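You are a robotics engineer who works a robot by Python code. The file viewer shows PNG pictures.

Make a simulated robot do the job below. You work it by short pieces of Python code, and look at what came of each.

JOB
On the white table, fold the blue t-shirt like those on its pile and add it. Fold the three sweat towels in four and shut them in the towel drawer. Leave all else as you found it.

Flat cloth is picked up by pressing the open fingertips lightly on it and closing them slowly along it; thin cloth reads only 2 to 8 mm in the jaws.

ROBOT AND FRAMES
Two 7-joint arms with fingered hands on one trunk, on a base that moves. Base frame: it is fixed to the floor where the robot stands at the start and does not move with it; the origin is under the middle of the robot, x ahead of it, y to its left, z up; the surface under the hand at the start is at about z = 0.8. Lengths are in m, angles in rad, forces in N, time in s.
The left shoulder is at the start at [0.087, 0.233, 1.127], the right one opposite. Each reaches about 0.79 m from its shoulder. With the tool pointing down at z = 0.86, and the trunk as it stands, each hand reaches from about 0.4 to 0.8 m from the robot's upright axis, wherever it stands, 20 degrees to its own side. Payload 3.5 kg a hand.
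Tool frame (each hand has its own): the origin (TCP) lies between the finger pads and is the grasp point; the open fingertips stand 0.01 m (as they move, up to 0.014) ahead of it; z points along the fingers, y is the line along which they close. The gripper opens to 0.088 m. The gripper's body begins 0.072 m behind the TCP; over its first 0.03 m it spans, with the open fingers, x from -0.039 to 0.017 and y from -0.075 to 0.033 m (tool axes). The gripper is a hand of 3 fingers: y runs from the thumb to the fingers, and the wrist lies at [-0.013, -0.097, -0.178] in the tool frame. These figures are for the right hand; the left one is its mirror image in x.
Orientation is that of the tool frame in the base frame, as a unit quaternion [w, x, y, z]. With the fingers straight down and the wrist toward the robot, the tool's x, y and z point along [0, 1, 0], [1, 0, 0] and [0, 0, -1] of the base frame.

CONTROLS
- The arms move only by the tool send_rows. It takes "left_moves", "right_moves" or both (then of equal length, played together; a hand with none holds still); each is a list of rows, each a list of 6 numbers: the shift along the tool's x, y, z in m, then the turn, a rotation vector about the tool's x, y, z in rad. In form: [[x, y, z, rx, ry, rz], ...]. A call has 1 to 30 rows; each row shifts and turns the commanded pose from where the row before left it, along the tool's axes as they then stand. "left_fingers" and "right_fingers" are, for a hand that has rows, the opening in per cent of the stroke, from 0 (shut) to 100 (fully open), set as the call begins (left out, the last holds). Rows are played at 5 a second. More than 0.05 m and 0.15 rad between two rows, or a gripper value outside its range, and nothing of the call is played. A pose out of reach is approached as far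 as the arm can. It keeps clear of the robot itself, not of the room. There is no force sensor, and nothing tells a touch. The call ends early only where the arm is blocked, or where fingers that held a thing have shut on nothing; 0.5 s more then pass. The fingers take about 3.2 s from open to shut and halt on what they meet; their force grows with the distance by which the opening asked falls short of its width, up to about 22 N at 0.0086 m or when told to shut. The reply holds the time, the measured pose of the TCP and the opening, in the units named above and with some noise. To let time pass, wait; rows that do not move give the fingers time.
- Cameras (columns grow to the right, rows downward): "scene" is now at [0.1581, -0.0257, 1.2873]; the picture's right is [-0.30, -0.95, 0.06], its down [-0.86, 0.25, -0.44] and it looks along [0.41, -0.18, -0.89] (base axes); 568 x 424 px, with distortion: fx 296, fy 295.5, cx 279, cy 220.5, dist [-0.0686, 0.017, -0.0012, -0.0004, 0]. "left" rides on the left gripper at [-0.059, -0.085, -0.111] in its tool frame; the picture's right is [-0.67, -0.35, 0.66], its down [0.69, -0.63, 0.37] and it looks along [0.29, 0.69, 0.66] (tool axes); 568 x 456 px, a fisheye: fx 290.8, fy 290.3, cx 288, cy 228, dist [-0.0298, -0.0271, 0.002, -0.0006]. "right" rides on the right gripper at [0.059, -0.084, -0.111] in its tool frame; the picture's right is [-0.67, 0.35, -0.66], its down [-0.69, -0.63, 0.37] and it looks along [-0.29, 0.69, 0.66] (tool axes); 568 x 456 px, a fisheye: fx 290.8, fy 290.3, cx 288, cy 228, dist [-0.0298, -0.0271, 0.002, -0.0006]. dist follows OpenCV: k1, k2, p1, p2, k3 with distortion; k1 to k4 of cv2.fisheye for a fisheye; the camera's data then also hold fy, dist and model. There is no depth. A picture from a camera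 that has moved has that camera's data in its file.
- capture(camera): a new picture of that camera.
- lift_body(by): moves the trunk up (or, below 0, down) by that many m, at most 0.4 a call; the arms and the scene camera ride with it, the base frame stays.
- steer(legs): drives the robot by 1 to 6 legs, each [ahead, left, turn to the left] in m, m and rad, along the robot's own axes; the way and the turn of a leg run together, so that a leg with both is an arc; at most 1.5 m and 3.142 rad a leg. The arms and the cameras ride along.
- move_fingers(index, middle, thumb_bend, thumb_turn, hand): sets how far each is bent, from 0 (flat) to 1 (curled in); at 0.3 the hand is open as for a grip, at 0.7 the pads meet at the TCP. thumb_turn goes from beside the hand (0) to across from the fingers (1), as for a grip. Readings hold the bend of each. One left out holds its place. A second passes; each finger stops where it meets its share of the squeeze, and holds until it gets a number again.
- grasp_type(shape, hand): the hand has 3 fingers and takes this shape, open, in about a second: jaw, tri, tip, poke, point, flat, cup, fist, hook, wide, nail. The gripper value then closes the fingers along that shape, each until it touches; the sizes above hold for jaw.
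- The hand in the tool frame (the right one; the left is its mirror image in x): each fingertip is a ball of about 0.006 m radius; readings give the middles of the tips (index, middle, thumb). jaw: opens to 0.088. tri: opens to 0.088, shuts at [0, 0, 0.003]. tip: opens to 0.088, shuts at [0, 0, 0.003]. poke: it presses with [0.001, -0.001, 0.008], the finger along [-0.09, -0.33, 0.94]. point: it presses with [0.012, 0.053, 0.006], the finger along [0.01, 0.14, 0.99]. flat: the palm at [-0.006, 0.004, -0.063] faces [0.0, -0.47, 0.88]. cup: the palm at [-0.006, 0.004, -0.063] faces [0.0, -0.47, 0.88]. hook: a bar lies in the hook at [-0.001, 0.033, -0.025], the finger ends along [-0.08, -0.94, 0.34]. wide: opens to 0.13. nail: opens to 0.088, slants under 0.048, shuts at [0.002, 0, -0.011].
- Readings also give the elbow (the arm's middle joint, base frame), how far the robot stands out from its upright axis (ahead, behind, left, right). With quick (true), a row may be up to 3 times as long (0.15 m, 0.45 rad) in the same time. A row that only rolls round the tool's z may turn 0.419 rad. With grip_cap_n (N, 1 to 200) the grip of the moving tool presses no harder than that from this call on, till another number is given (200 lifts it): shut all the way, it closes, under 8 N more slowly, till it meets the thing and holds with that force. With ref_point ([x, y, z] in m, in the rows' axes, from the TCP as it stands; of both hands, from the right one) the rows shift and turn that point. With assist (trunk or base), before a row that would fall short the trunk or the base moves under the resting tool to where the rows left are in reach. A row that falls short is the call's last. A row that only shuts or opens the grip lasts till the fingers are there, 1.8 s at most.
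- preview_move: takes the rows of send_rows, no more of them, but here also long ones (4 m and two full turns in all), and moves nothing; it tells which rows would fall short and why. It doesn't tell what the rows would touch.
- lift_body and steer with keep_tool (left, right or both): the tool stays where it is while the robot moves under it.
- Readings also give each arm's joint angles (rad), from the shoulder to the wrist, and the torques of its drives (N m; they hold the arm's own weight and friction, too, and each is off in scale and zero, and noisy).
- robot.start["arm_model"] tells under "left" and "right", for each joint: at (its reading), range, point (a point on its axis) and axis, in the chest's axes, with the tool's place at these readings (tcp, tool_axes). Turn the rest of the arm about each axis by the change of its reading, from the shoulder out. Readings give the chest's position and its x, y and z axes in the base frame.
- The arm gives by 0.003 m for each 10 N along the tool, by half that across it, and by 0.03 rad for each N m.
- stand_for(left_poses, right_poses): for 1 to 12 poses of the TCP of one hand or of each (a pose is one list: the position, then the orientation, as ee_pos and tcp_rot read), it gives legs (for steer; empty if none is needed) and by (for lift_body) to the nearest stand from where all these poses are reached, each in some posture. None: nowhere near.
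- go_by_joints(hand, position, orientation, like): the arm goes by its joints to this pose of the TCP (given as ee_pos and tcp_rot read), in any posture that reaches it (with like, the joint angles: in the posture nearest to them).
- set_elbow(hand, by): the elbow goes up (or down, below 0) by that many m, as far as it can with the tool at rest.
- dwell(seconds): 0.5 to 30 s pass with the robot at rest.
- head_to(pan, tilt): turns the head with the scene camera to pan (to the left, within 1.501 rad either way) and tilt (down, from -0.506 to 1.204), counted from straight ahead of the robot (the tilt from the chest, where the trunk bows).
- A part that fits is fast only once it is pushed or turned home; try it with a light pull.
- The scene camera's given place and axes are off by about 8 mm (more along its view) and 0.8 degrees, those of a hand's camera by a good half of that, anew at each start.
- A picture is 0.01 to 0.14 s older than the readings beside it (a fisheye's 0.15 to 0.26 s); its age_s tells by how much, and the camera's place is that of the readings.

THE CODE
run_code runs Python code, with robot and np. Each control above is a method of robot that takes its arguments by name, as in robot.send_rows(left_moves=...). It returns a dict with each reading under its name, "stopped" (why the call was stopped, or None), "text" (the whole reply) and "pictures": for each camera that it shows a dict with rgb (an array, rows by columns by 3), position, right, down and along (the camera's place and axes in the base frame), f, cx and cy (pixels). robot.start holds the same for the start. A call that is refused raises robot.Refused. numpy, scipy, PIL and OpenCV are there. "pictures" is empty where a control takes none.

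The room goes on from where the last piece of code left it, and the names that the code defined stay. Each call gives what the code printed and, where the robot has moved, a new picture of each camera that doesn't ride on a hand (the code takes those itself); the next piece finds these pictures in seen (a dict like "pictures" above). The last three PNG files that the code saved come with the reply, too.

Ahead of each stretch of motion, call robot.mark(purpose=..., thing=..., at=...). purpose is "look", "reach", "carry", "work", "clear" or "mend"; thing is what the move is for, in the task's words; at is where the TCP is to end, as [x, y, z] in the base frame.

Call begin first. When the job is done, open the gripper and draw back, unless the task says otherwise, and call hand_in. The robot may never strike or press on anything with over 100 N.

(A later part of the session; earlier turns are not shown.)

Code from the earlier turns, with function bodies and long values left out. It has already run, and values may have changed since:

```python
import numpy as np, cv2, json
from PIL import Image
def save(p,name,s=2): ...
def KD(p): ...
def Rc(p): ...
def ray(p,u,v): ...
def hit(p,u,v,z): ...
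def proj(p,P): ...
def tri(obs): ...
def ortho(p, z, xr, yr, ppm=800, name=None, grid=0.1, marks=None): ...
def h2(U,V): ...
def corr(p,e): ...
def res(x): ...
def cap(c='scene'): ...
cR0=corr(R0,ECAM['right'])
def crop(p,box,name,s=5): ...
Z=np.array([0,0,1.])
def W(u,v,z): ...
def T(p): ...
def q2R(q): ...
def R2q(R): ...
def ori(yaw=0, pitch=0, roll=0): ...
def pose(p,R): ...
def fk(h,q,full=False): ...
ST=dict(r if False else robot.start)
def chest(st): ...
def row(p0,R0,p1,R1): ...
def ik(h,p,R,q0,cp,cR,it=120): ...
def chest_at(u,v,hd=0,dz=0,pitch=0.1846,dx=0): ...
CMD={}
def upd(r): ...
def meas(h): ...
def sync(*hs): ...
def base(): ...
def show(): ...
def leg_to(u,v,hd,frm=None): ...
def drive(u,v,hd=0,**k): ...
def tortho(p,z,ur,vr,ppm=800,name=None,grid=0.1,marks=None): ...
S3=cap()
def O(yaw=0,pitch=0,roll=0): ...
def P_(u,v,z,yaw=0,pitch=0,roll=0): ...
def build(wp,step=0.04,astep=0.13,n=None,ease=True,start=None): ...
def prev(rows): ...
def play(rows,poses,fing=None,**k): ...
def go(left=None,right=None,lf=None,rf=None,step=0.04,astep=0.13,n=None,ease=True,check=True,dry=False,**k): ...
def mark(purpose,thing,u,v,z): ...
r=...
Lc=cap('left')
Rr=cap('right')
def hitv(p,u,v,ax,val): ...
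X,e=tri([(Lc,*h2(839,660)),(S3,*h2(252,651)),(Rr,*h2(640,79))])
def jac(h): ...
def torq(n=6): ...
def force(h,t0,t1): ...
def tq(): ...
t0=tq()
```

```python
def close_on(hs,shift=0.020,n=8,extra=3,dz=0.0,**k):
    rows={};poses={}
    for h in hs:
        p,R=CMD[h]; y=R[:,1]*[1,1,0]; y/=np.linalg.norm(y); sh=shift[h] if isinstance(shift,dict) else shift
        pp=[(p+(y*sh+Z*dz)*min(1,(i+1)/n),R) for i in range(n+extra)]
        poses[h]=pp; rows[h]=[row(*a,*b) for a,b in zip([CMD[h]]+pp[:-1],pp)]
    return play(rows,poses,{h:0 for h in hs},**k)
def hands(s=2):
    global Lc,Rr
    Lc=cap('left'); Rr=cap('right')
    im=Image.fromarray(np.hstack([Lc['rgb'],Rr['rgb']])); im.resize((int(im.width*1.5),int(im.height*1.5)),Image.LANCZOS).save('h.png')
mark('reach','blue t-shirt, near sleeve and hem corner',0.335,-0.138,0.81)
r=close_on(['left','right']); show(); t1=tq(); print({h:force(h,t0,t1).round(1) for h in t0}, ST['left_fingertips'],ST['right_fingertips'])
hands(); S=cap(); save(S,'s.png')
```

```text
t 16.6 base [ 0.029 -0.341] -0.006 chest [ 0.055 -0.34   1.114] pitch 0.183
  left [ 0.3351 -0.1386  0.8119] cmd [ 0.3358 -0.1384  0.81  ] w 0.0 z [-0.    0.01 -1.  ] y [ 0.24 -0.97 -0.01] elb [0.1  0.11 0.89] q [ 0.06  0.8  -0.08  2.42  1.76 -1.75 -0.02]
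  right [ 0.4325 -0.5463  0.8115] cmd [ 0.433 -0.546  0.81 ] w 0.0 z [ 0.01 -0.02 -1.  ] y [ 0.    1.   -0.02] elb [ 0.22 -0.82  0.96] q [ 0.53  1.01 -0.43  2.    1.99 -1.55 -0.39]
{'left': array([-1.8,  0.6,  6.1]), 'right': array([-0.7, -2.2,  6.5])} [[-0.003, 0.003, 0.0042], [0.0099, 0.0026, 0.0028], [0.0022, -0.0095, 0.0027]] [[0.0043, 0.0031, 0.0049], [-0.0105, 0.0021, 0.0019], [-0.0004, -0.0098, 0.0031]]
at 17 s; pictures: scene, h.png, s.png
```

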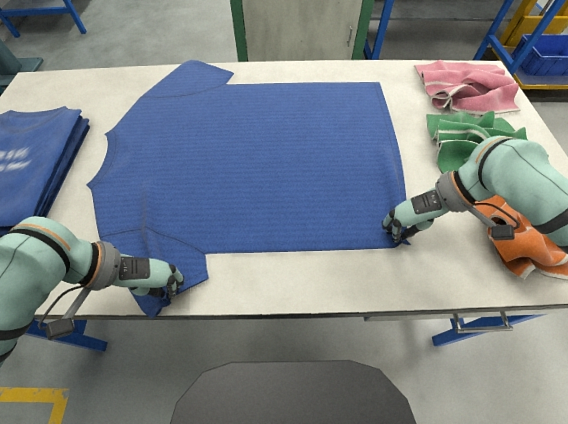

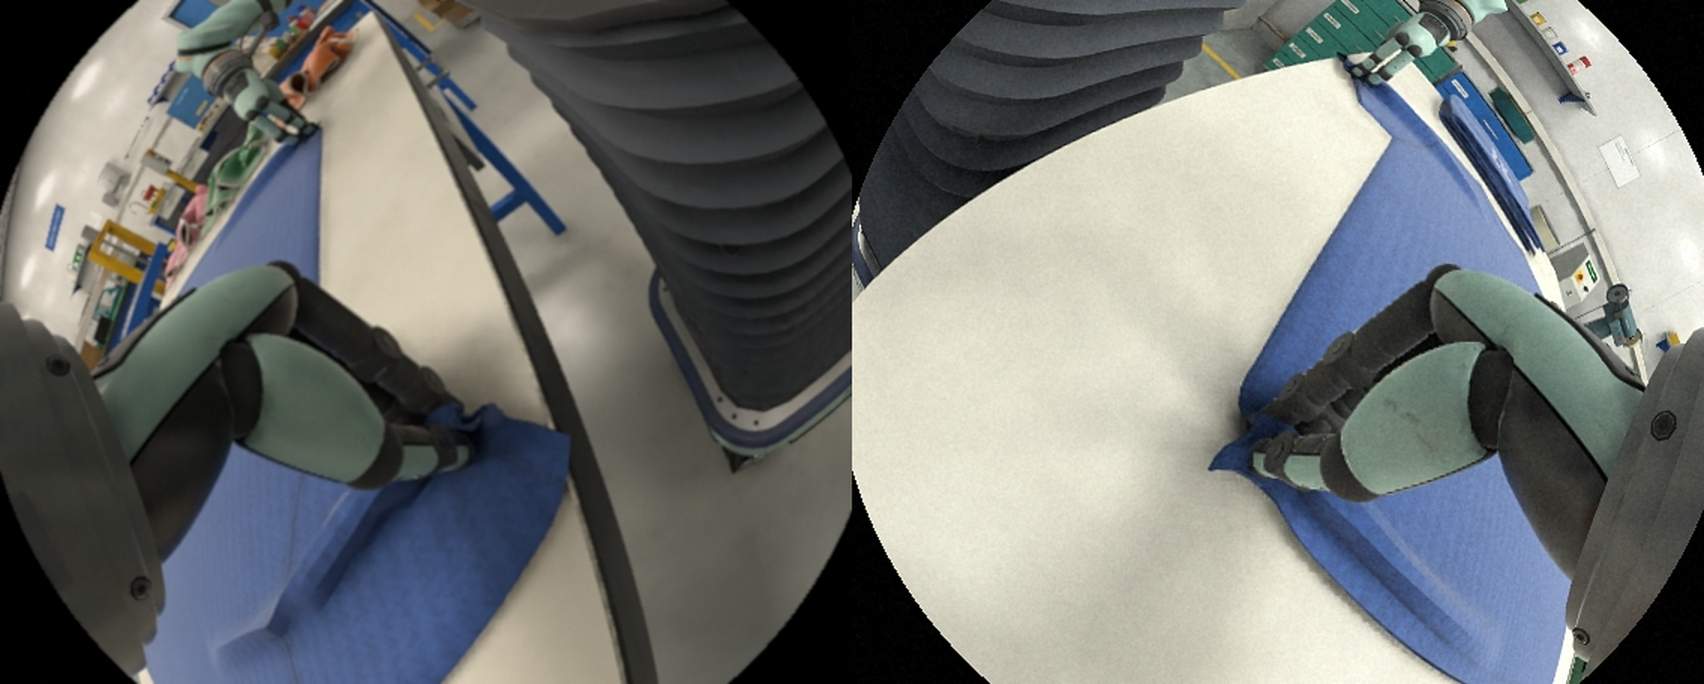

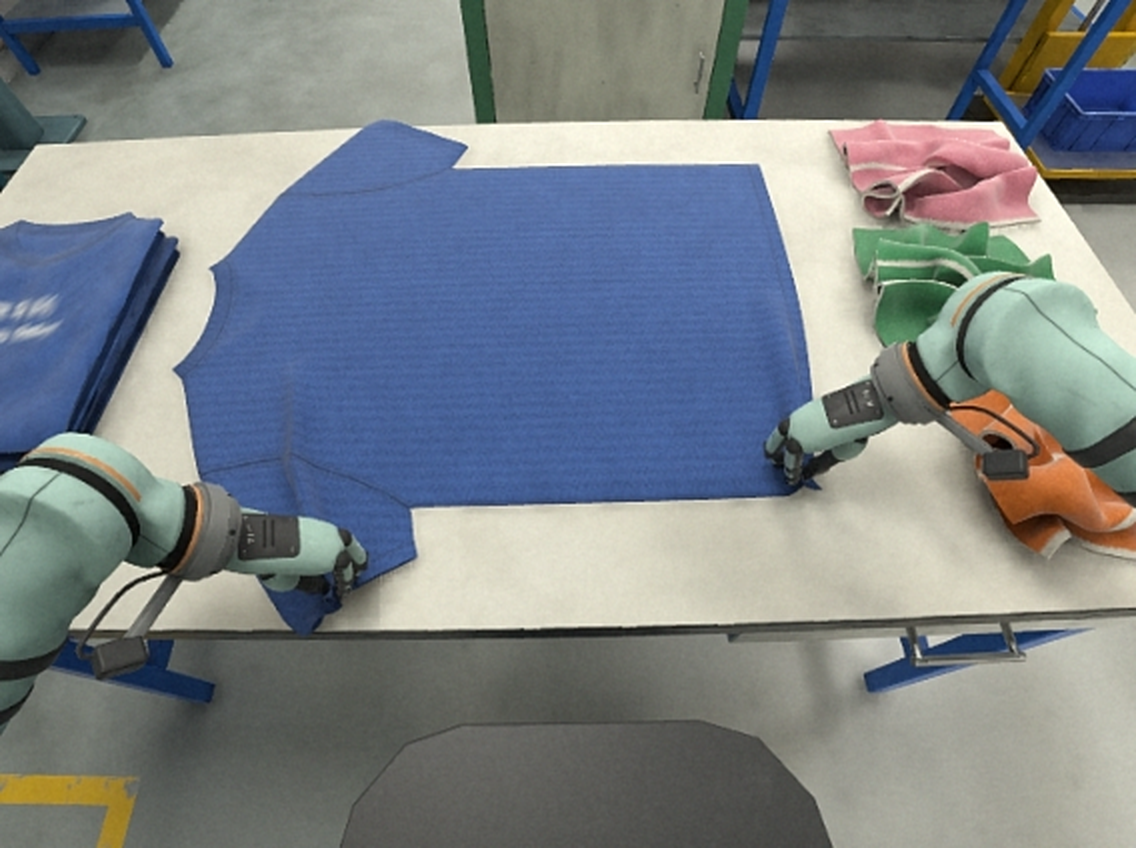

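```python
mark('work','blue t-shirt, fold near side in',0.335,-0.135,0.84)
go(left=[P_(0.335,-0.132,0.838,-76,-1)],right=[P_(0.432,-0.552,0.838,90,-1)],n=3); show()
hands(); S=cap(); save(S,'s.png')
```

```text
t 18.0 base [ 0.029 -0.34 ] -0.006 chest [ 0.057 -0.339  1.113] pitch 0.185
  left [ 0.3348 -0.1321  0.8384] cmd [ 0.335 -0.132  0.838] w 0.0 z [-0.    0.02 -1.  ] y [ 0.24 -0.97 -0.02] elb [0.12 0.13 0.91] q [ 0.09  0.89 -0.03  2.47  1.85 -1.74  0.05]
  right [ 0.4325 -0.5523  0.8378] cmd [ 0.432 -0.552  0.838] w 0.0 z [ 0.01 -0.01 -1.  ] y [ 0.    1.   -0.01] elb [ 0.22 -0.82  0.97] q [ 0.55  1.06 -0.39  2.04  2.06 -1.58 -0.35]
at 18 s; pictures: scene, h.png, s.png
```

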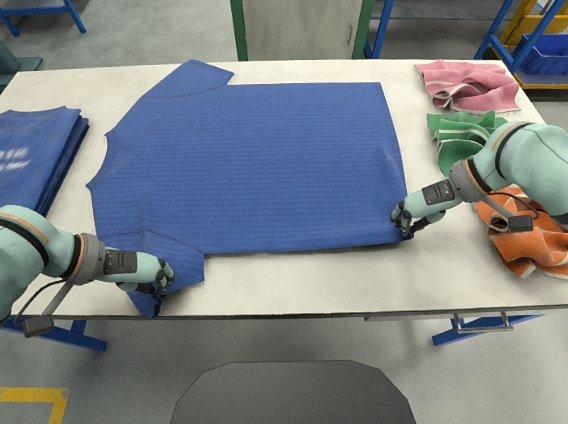

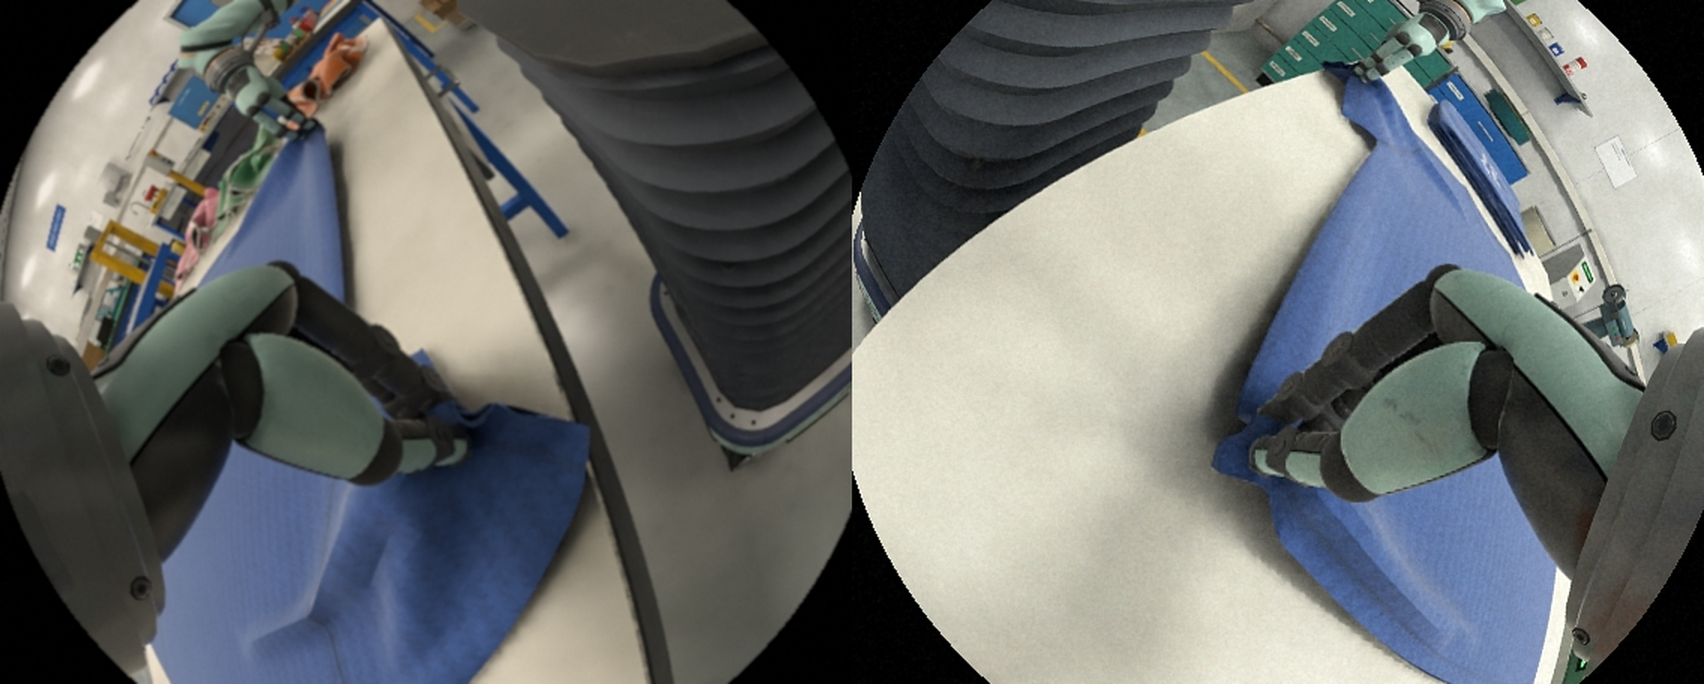

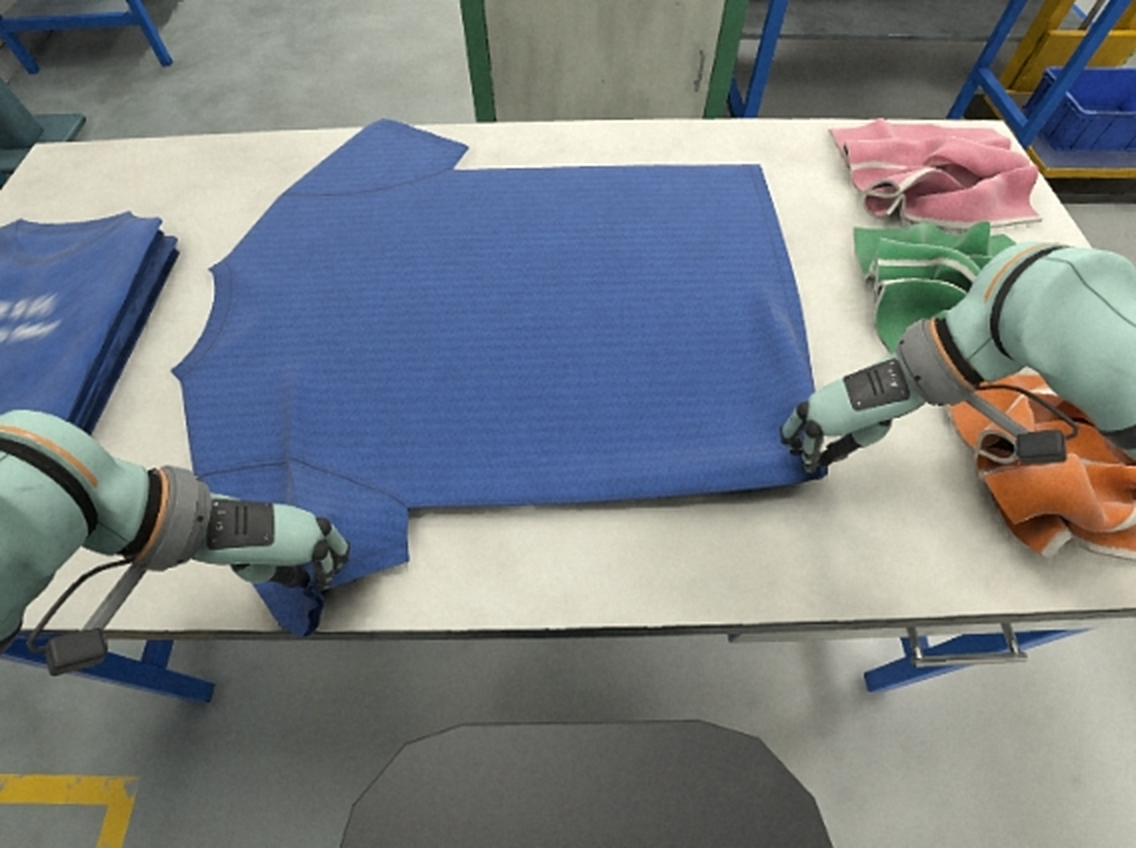

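```python
mark('carry','blue t-shirt, drawn nearer so its far side is in reach',0.175,-0.132,0.838)
drive(-0.131,-0.34); show()
def look(ur=(0.1,1.1),vr=(-1.05,0.3),z=0.803,ppm=900,marks=None,raw=True,grid=0.1):
    global S
    S=cap()
    if raw: save(S,'s.png')
    return tortho(S,z,ur,vr,ppm,'o.png',grid,marks)
hands(); look(raw=False);
```

```text
t 20.3 base [-0.126 -0.34 ] 0.003 chest [-0.099 -0.339  1.113] pitch 0.185
  left [ 0.1781 -0.1304  0.8379] cmd [ 0.1781 -0.1304  0.8379] w 0.0 z [-0.01  0.01 -1.  ] y [ 0.25 -0.97 -0.02] elb [-0.04  0.13  0.91] q [ 0.1   0.89 -0.04  2.47  1.85 -1.74  0.04]
  right [ 0.2775 -0.5501  0.8373] cmd [ 0.2775 -0.5501  0.8373] w 0.0 z [ 0.01 -0.01 -1.  ] y [-0.    1.   -0.01] elb [ 0.07 -0.82  0.97] q [ 0.55  1.06 -0.39  2.04  2.06 -1.58 -0.35]
at 21 s; pictures: scene, h.png, o.png
```

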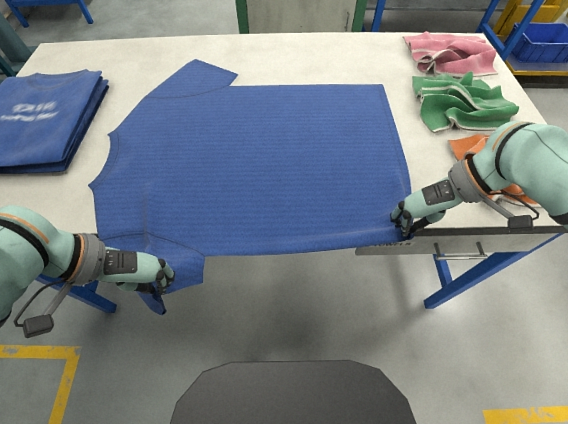

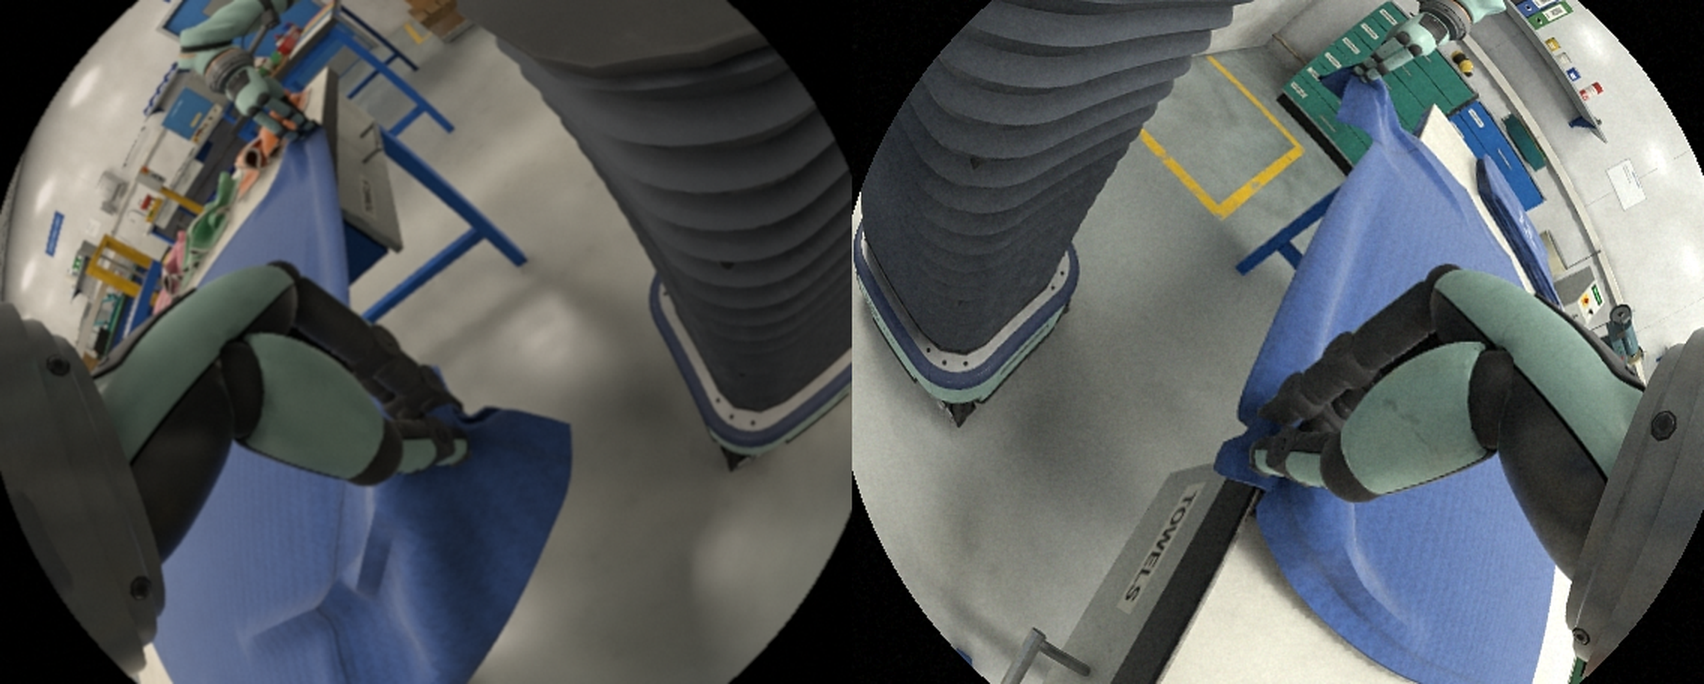

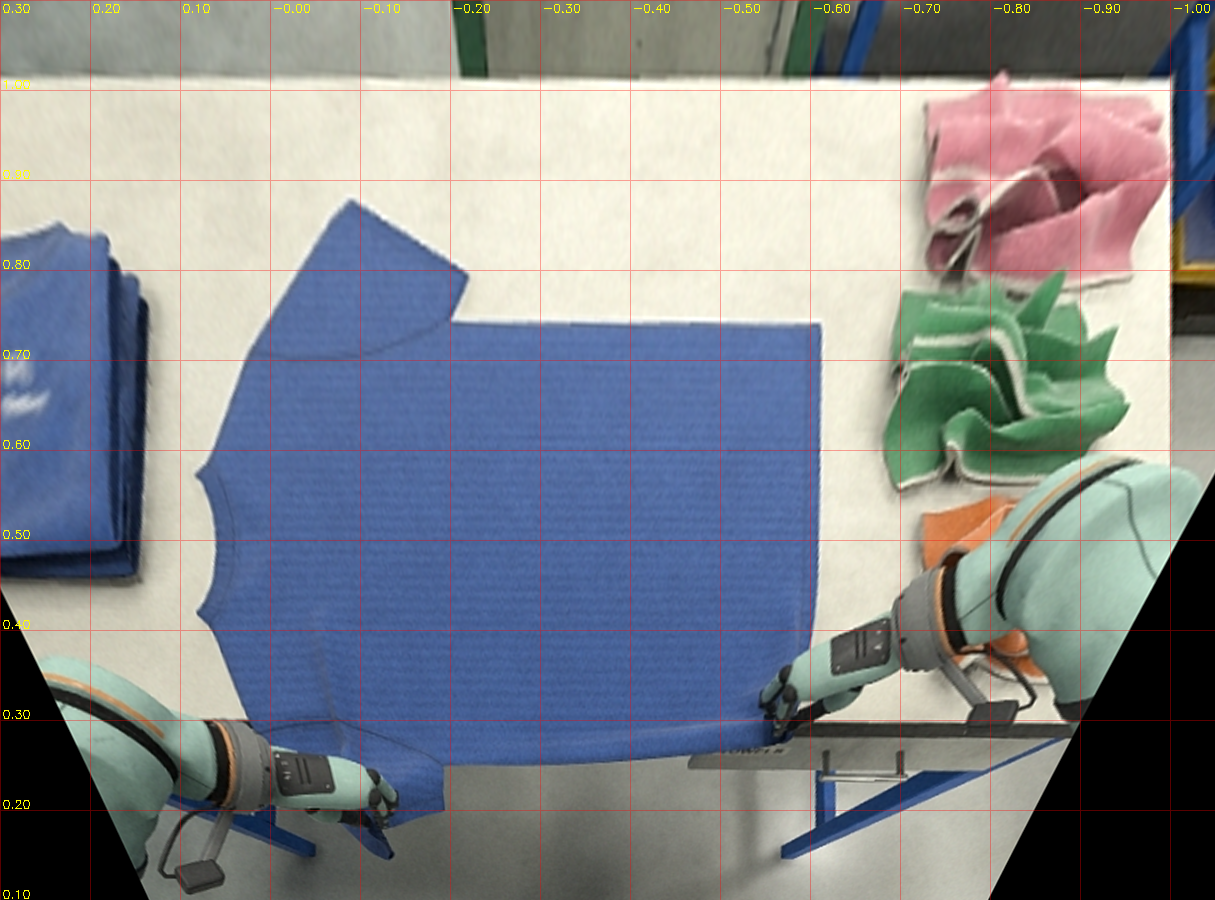

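```python
mark('work','blue t-shirt, fold near side in',0.567,-0.14,0.825)
go(left=[P_(0.225,-0.133,0.905,-82),P_(0.30,-0.135,0.965,-88)],right=[P_(0.29,-0.551,0.862,90),P_(0.312,-0.551,0.882,90,0,5)],step=0.025)
b,_=base(); drive(T(b)[0]+0.115,-0.34); show()
hands(); look();
```

```text
t 24.9 base [-0.016 -0.339] -0.005 chest [ 0.017 -0.34   1.114] pitch 0.187
  left [ 0.4155 -0.137   0.9642] cmd [ 0.4155 -0.137   0.9642] w 0.0 z [ 0.  0. -1.] y [ 0.03 -1.   -0.  ] elb [0.23 0.13 1.01] q [ 0.8   1.05 -0.22  2.03  2.37 -1.9   0.03]
  right [ 0.4264 -0.553   0.881 ] cmd [ 0.4264 -0.553   0.881 ] w 0.0 z [-0.09  0.   -1.  ] y [0.01 1.   0.  ] elb [ 0.22 -0.82  1.  ] q [ 0.77  1.08 -0.46  1.87  2.28 -1.69 -0.28]
at 26 s; pictures: scene, h.png, s.png, o.png
```

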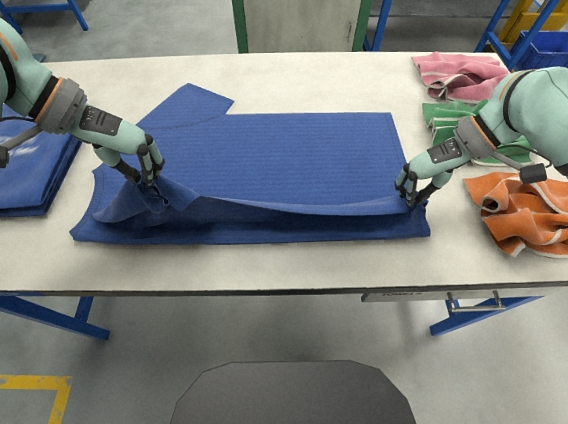

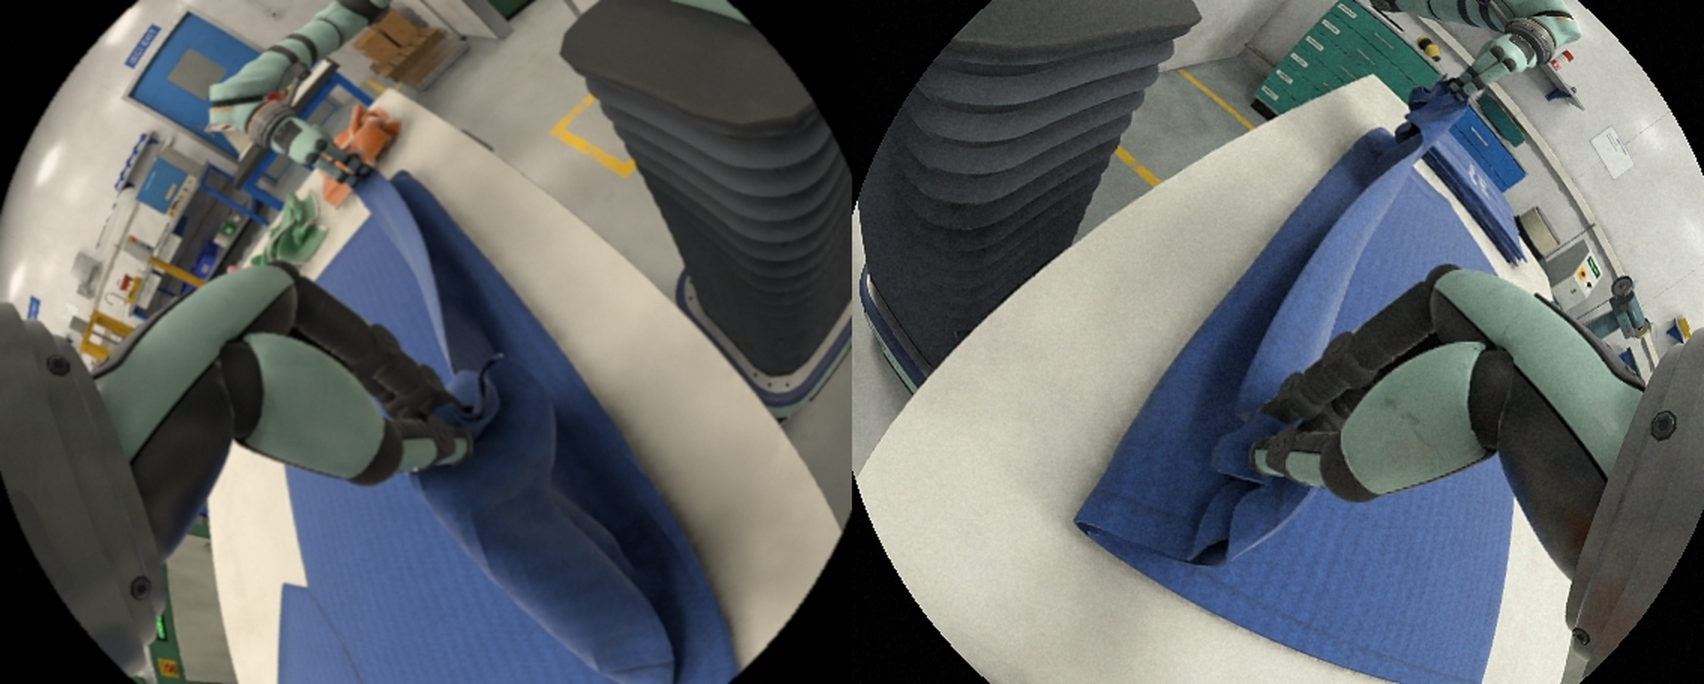

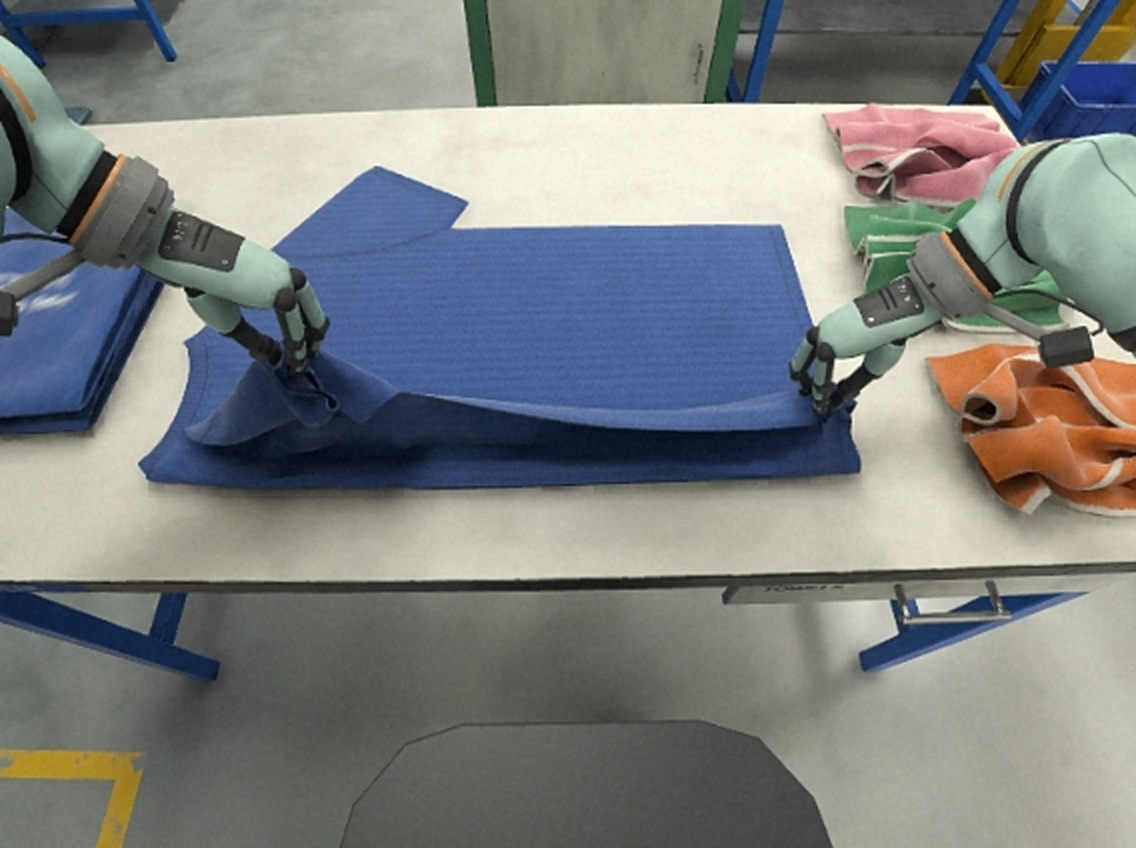

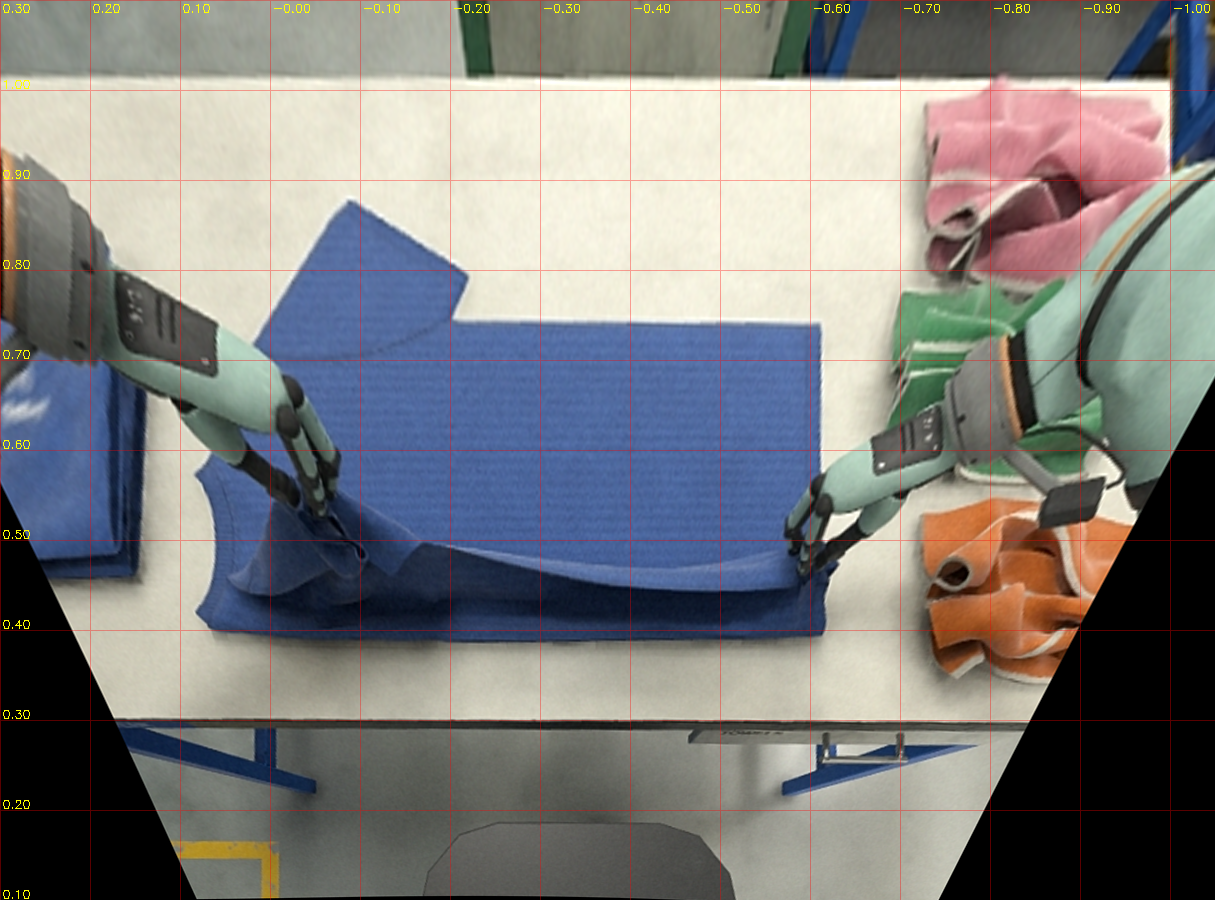

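```python
for rl,rr in((20,25),(30,35),(40,45)):
    print(rl,rr); go(left=[P_(0.42,-0.135,0.92,-90,0,-rl)],right=[P_(0.405,-0.553,0.848,90,0,rr)],dry=True)
for rl,rr in((0,25),(15,35),(25,45)):
    print(rl,rr); go(left=[P_(0.54,-0.135,0.83,-90,0,-rl)],right=[P_(0.445,-0.553,0.828,90,0,rr)],dry=True)
```

```text
20 25
5 every row is in reach
30 35
7 every row is in reach
40 45
8 every row is in reach
0 25
7 every row is in reach
15 35
7 every row is in reach
25 45
8 every row is in reach
at 26 s; pictures: scene
```

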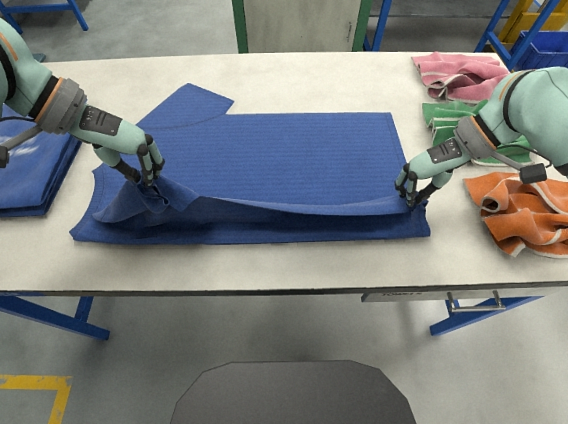

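```python
go(left=[P_(0.405,-0.135,0.925,-90,0,-35)],right=[P_(0.398,-0.553,0.852,90,0,45)],astep=0.12); show()
hands(); look(ur=(0.25,0.95),vr=(-0.75,0.2),ppm=1200);
```

```text
t 27.8 base [-0.016 -0.339] -0.005 chest [ 0.015 -0.34   1.114] pitch 0.185
  left [ 0.4033 -0.1351  0.9256] cmd [ 0.405 -0.135  0.925] w 0.0 z [-0.57 -0.   -0.82] y [ 0.01 -1.    0.  ] elb [0.27 0.11 1.02] q [ 0.98  1.02 -0.61  1.61  2.83 -2.1   0.14]
  right [ 0.3961 -0.5531  0.8531] cmd [ 0.398 -0.553  0.852] w 0.0 z [-0.7  -0.   -0.71] y [-0.  1.  0.] elb [ 0.27 -0.77  0.99] q [ 0.94  0.92 -0.74  1.4   2.86 -2.16  0.05]
at 29 s; pictures: scene, h.png, s.png, o.png
```

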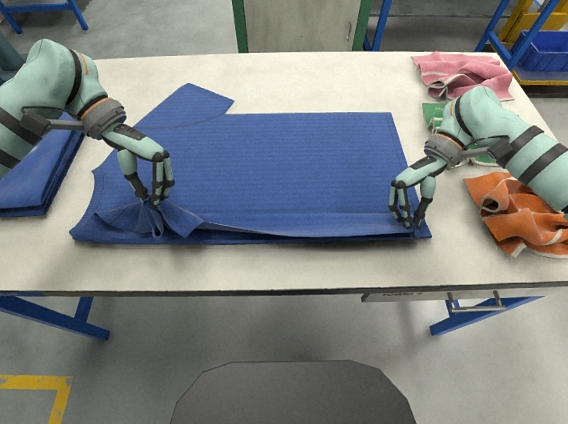

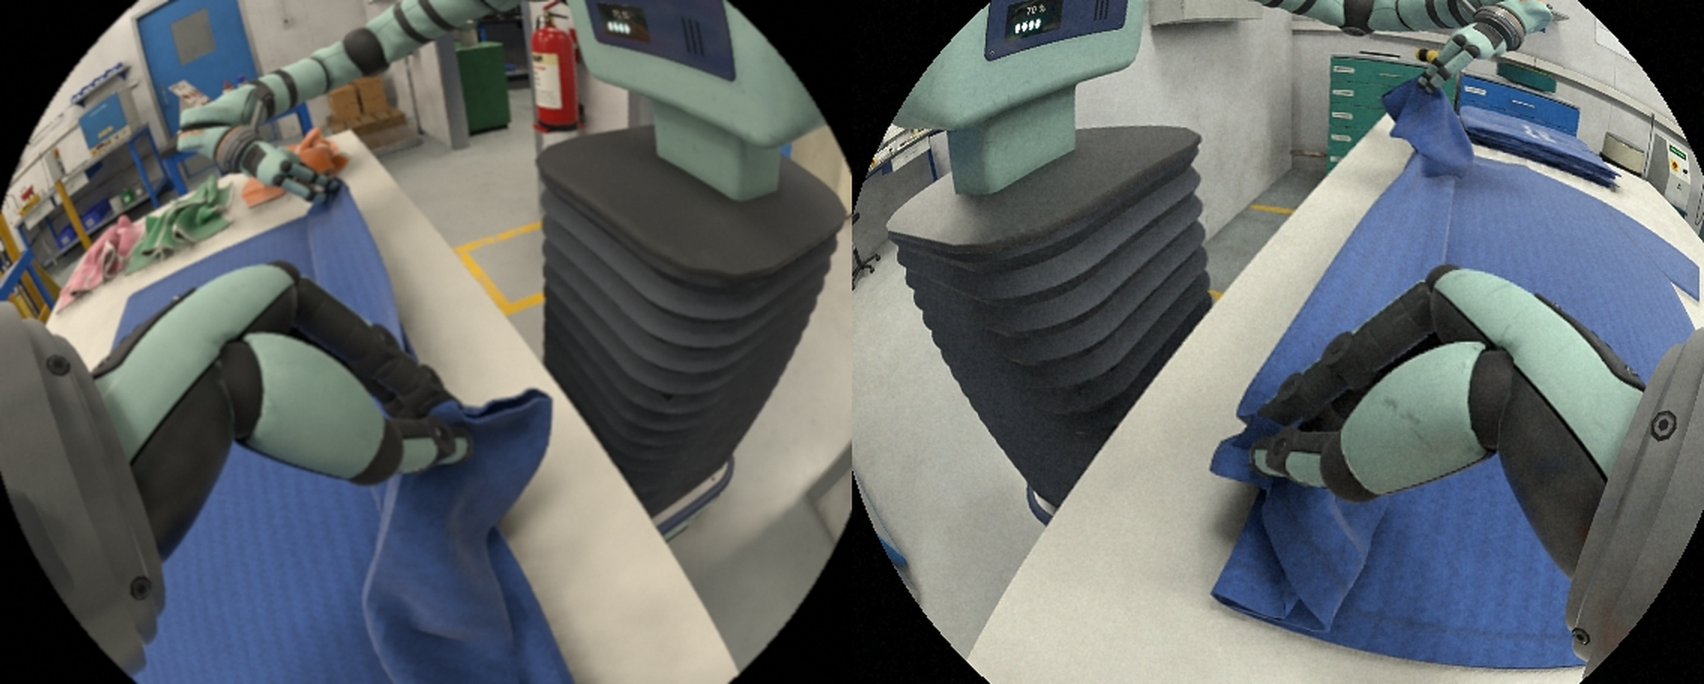

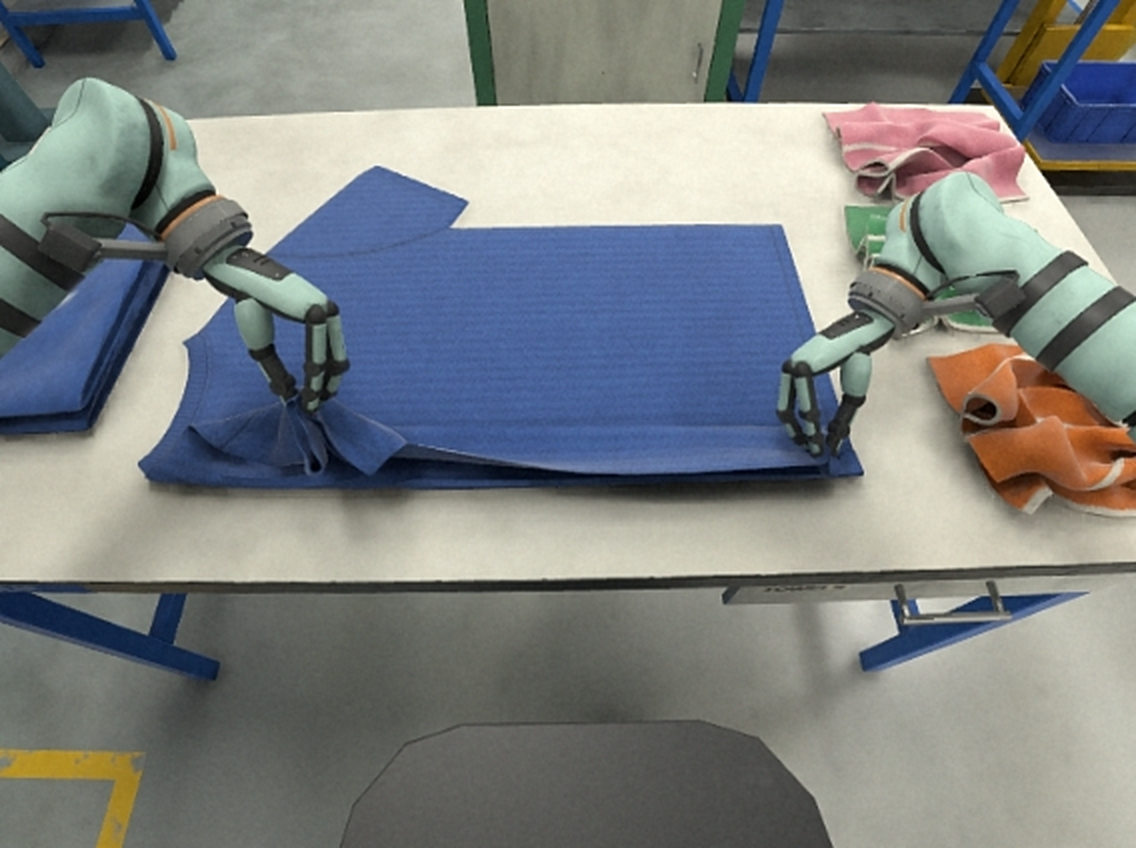

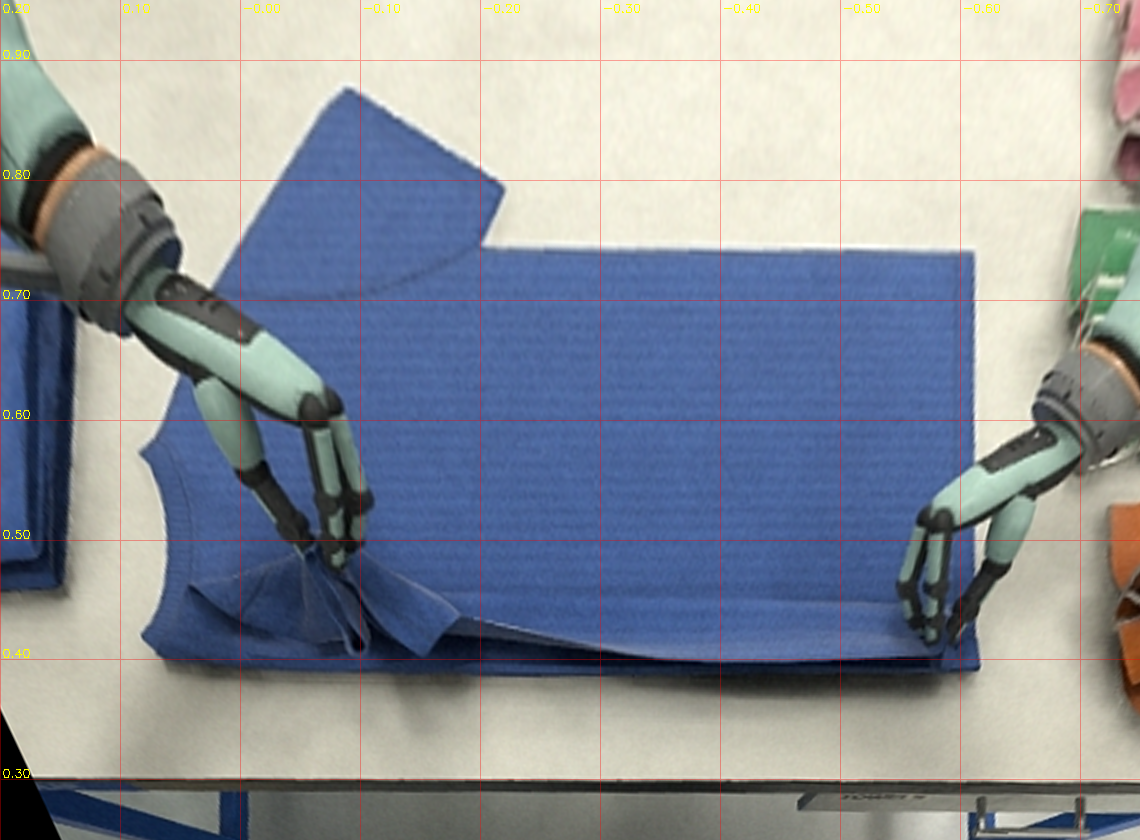

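```python
mark('mend','blue t-shirt, near crease 2 cm too far in',0.235,-0.133,0.895)
go(left=[P_(0.235,-0.131,0.895,-88,0,-35)],right=[P_(0.288,-0.553,0.842,90,0,45)],step=0.03); show()
hands(); look(ur=(0.15,0.95),vr=(-0.75,0.2),ppm=1200,raw=False);
```

```text
t 30.7 base [-0.016 -0.339] -0.005 chest [ 0.014 -0.34   1.114] pitch 0.184
  left [ 0.2333 -0.1312  0.8955] cmd [ 0.235 -0.131  0.895] w 0.0 z [-0.57 -0.02 -0.82] y [ 0.03 -1.   -0.  ] elb [0.14 0.17 1.  ] q [ 0.39  1.22 -0.3   2.28  2.6  -1.76  0.12]
  right [ 0.2865 -0.5527  0.8424] cmd [ 0.288 -0.553  0.842] w 0.0 z [-0.71 -0.   -0.71] y [-0.  1.  0.] elb [ 0.19 -0.82  0.98] q [ 0.61  1.07 -0.6   1.88  2.7  -1.94  0.06]
at 31 s; pictures: scene, h.png, o.png
```

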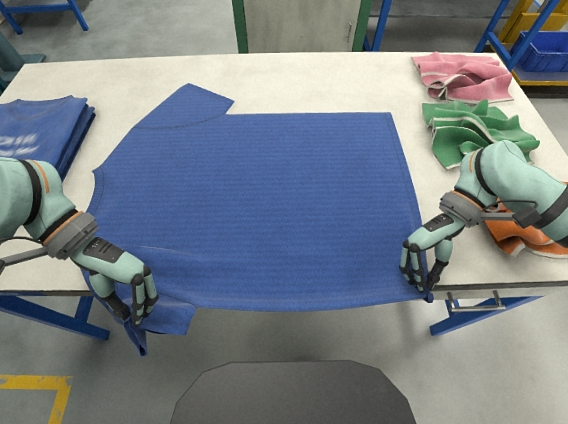

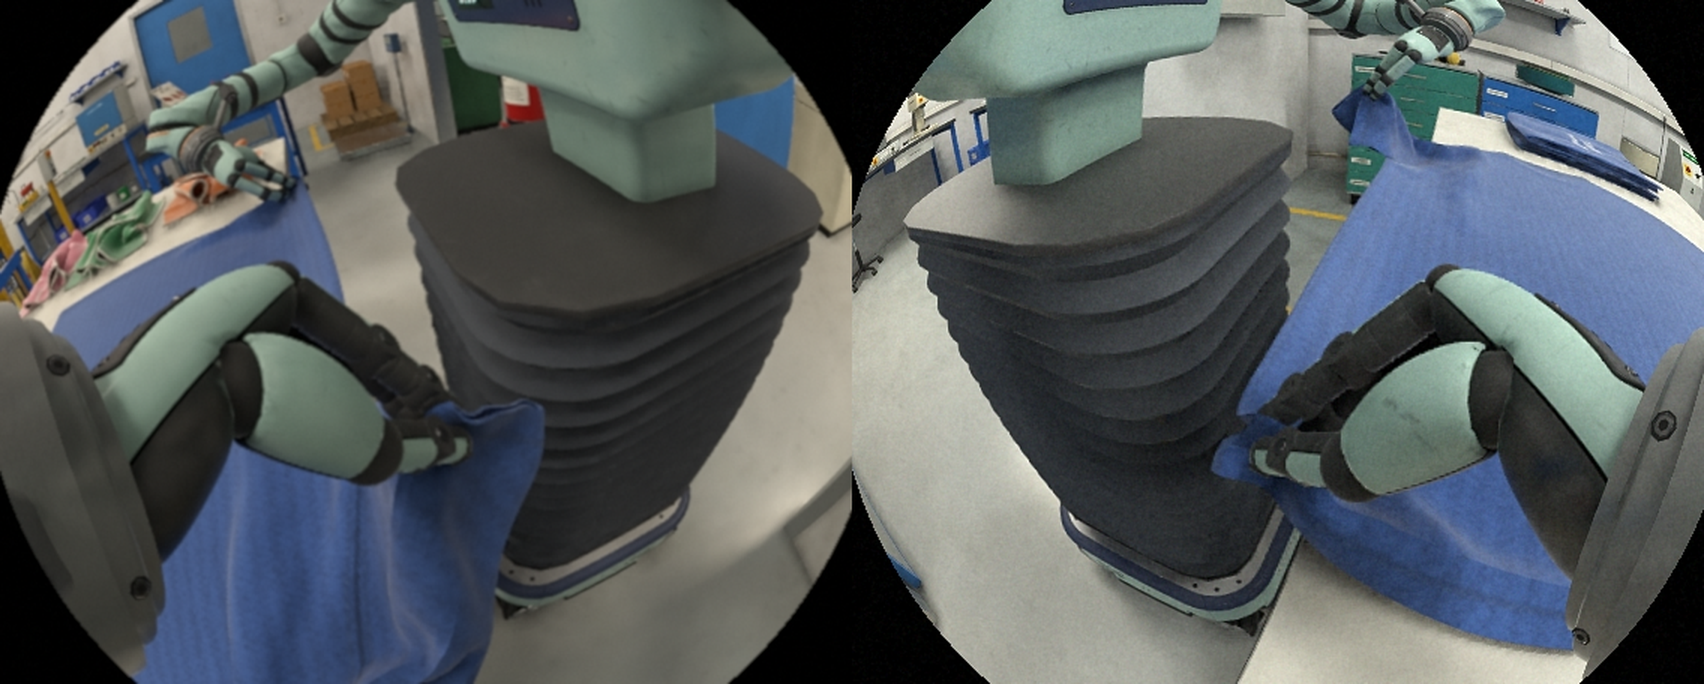

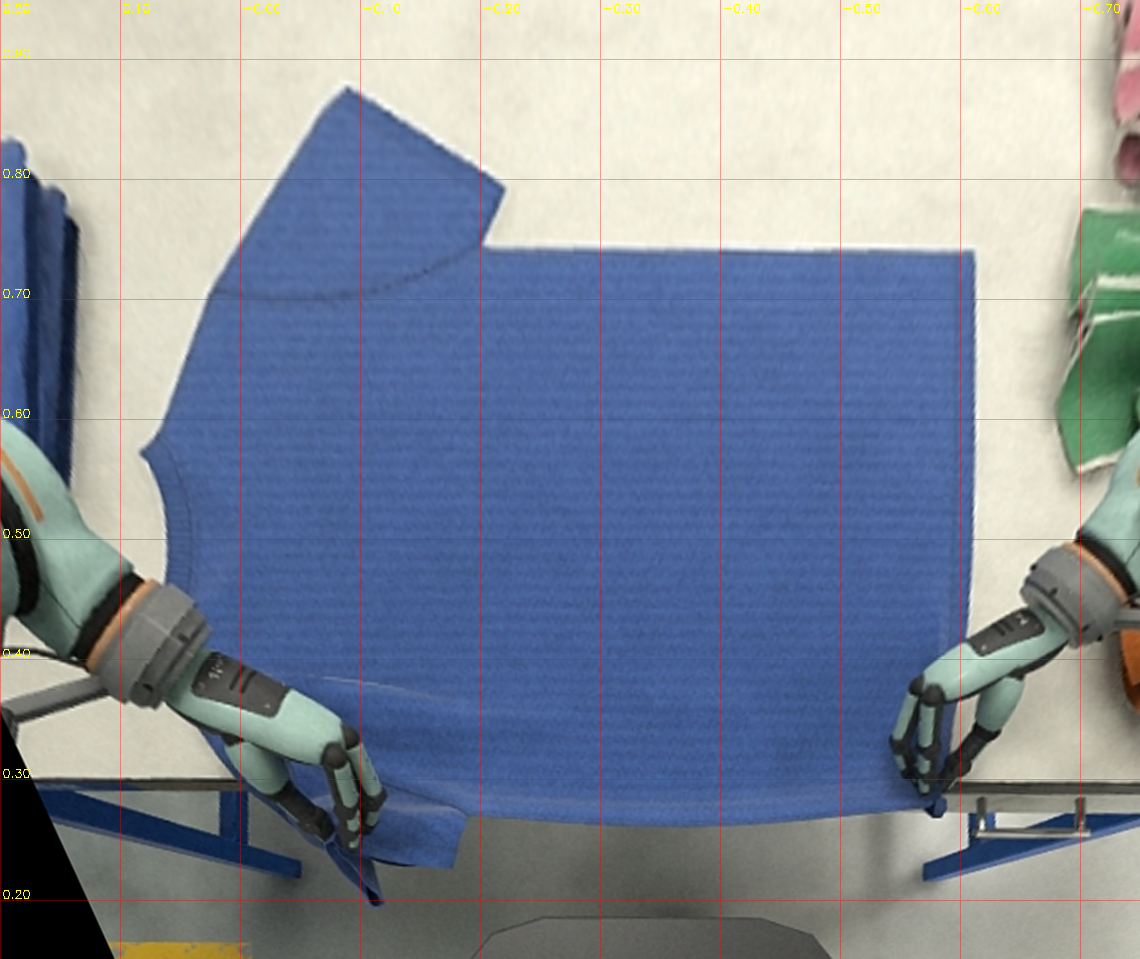

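```python
mark('work','blue t-shirt, fold near side in',0.53,-0.135,0.84)
go(left=[P_(0.35,-0.133,0.905,-90,0,-35),P_(0.45,-0.134,0.885,-90,0,-32),P_(0.52,-0.135,0.85,-92,0,-28)],
   right=[P_(0.345,-0.554,0.841,90,0,45),P_(0.395,-0.554,0.838,90,0,45),P_(0.43,-0.554,0.832,90,0,45)],step=0.025); show()
hands(); look(ur=(0.25,0.95),vr=(-0.75,0.2),ppm=1200);
```

```text
t 35.4 base [-0.016 -0.339] -0.005 chest [ 0.015 -0.34   1.114] pitch 0.185
  left [ 0.5184 -0.1348  0.8516] cmd [ 0.52  -0.135  0.85 ] w 0.0 z [-0.46  0.01 -0.89] y [-0.04 -1.    0.  ] elb [0.33 0.01 1.01] q [ 1.17  0.68 -0.64  0.89  2.62 -2.28 -0.23]
  right [ 0.4287 -0.5539  0.833 ] cmd [ 0.43  -0.554  0.832] w 0.0 z [-0.7  -0.   -0.71] y [-0.  1.  0.] elb [ 0.29 -0.74  0.99] q [ 1.    0.81 -0.76  1.16  2.86 -2.27  0.02]
at 35 s; pictures: scene, h.png, s.png, o.png
```

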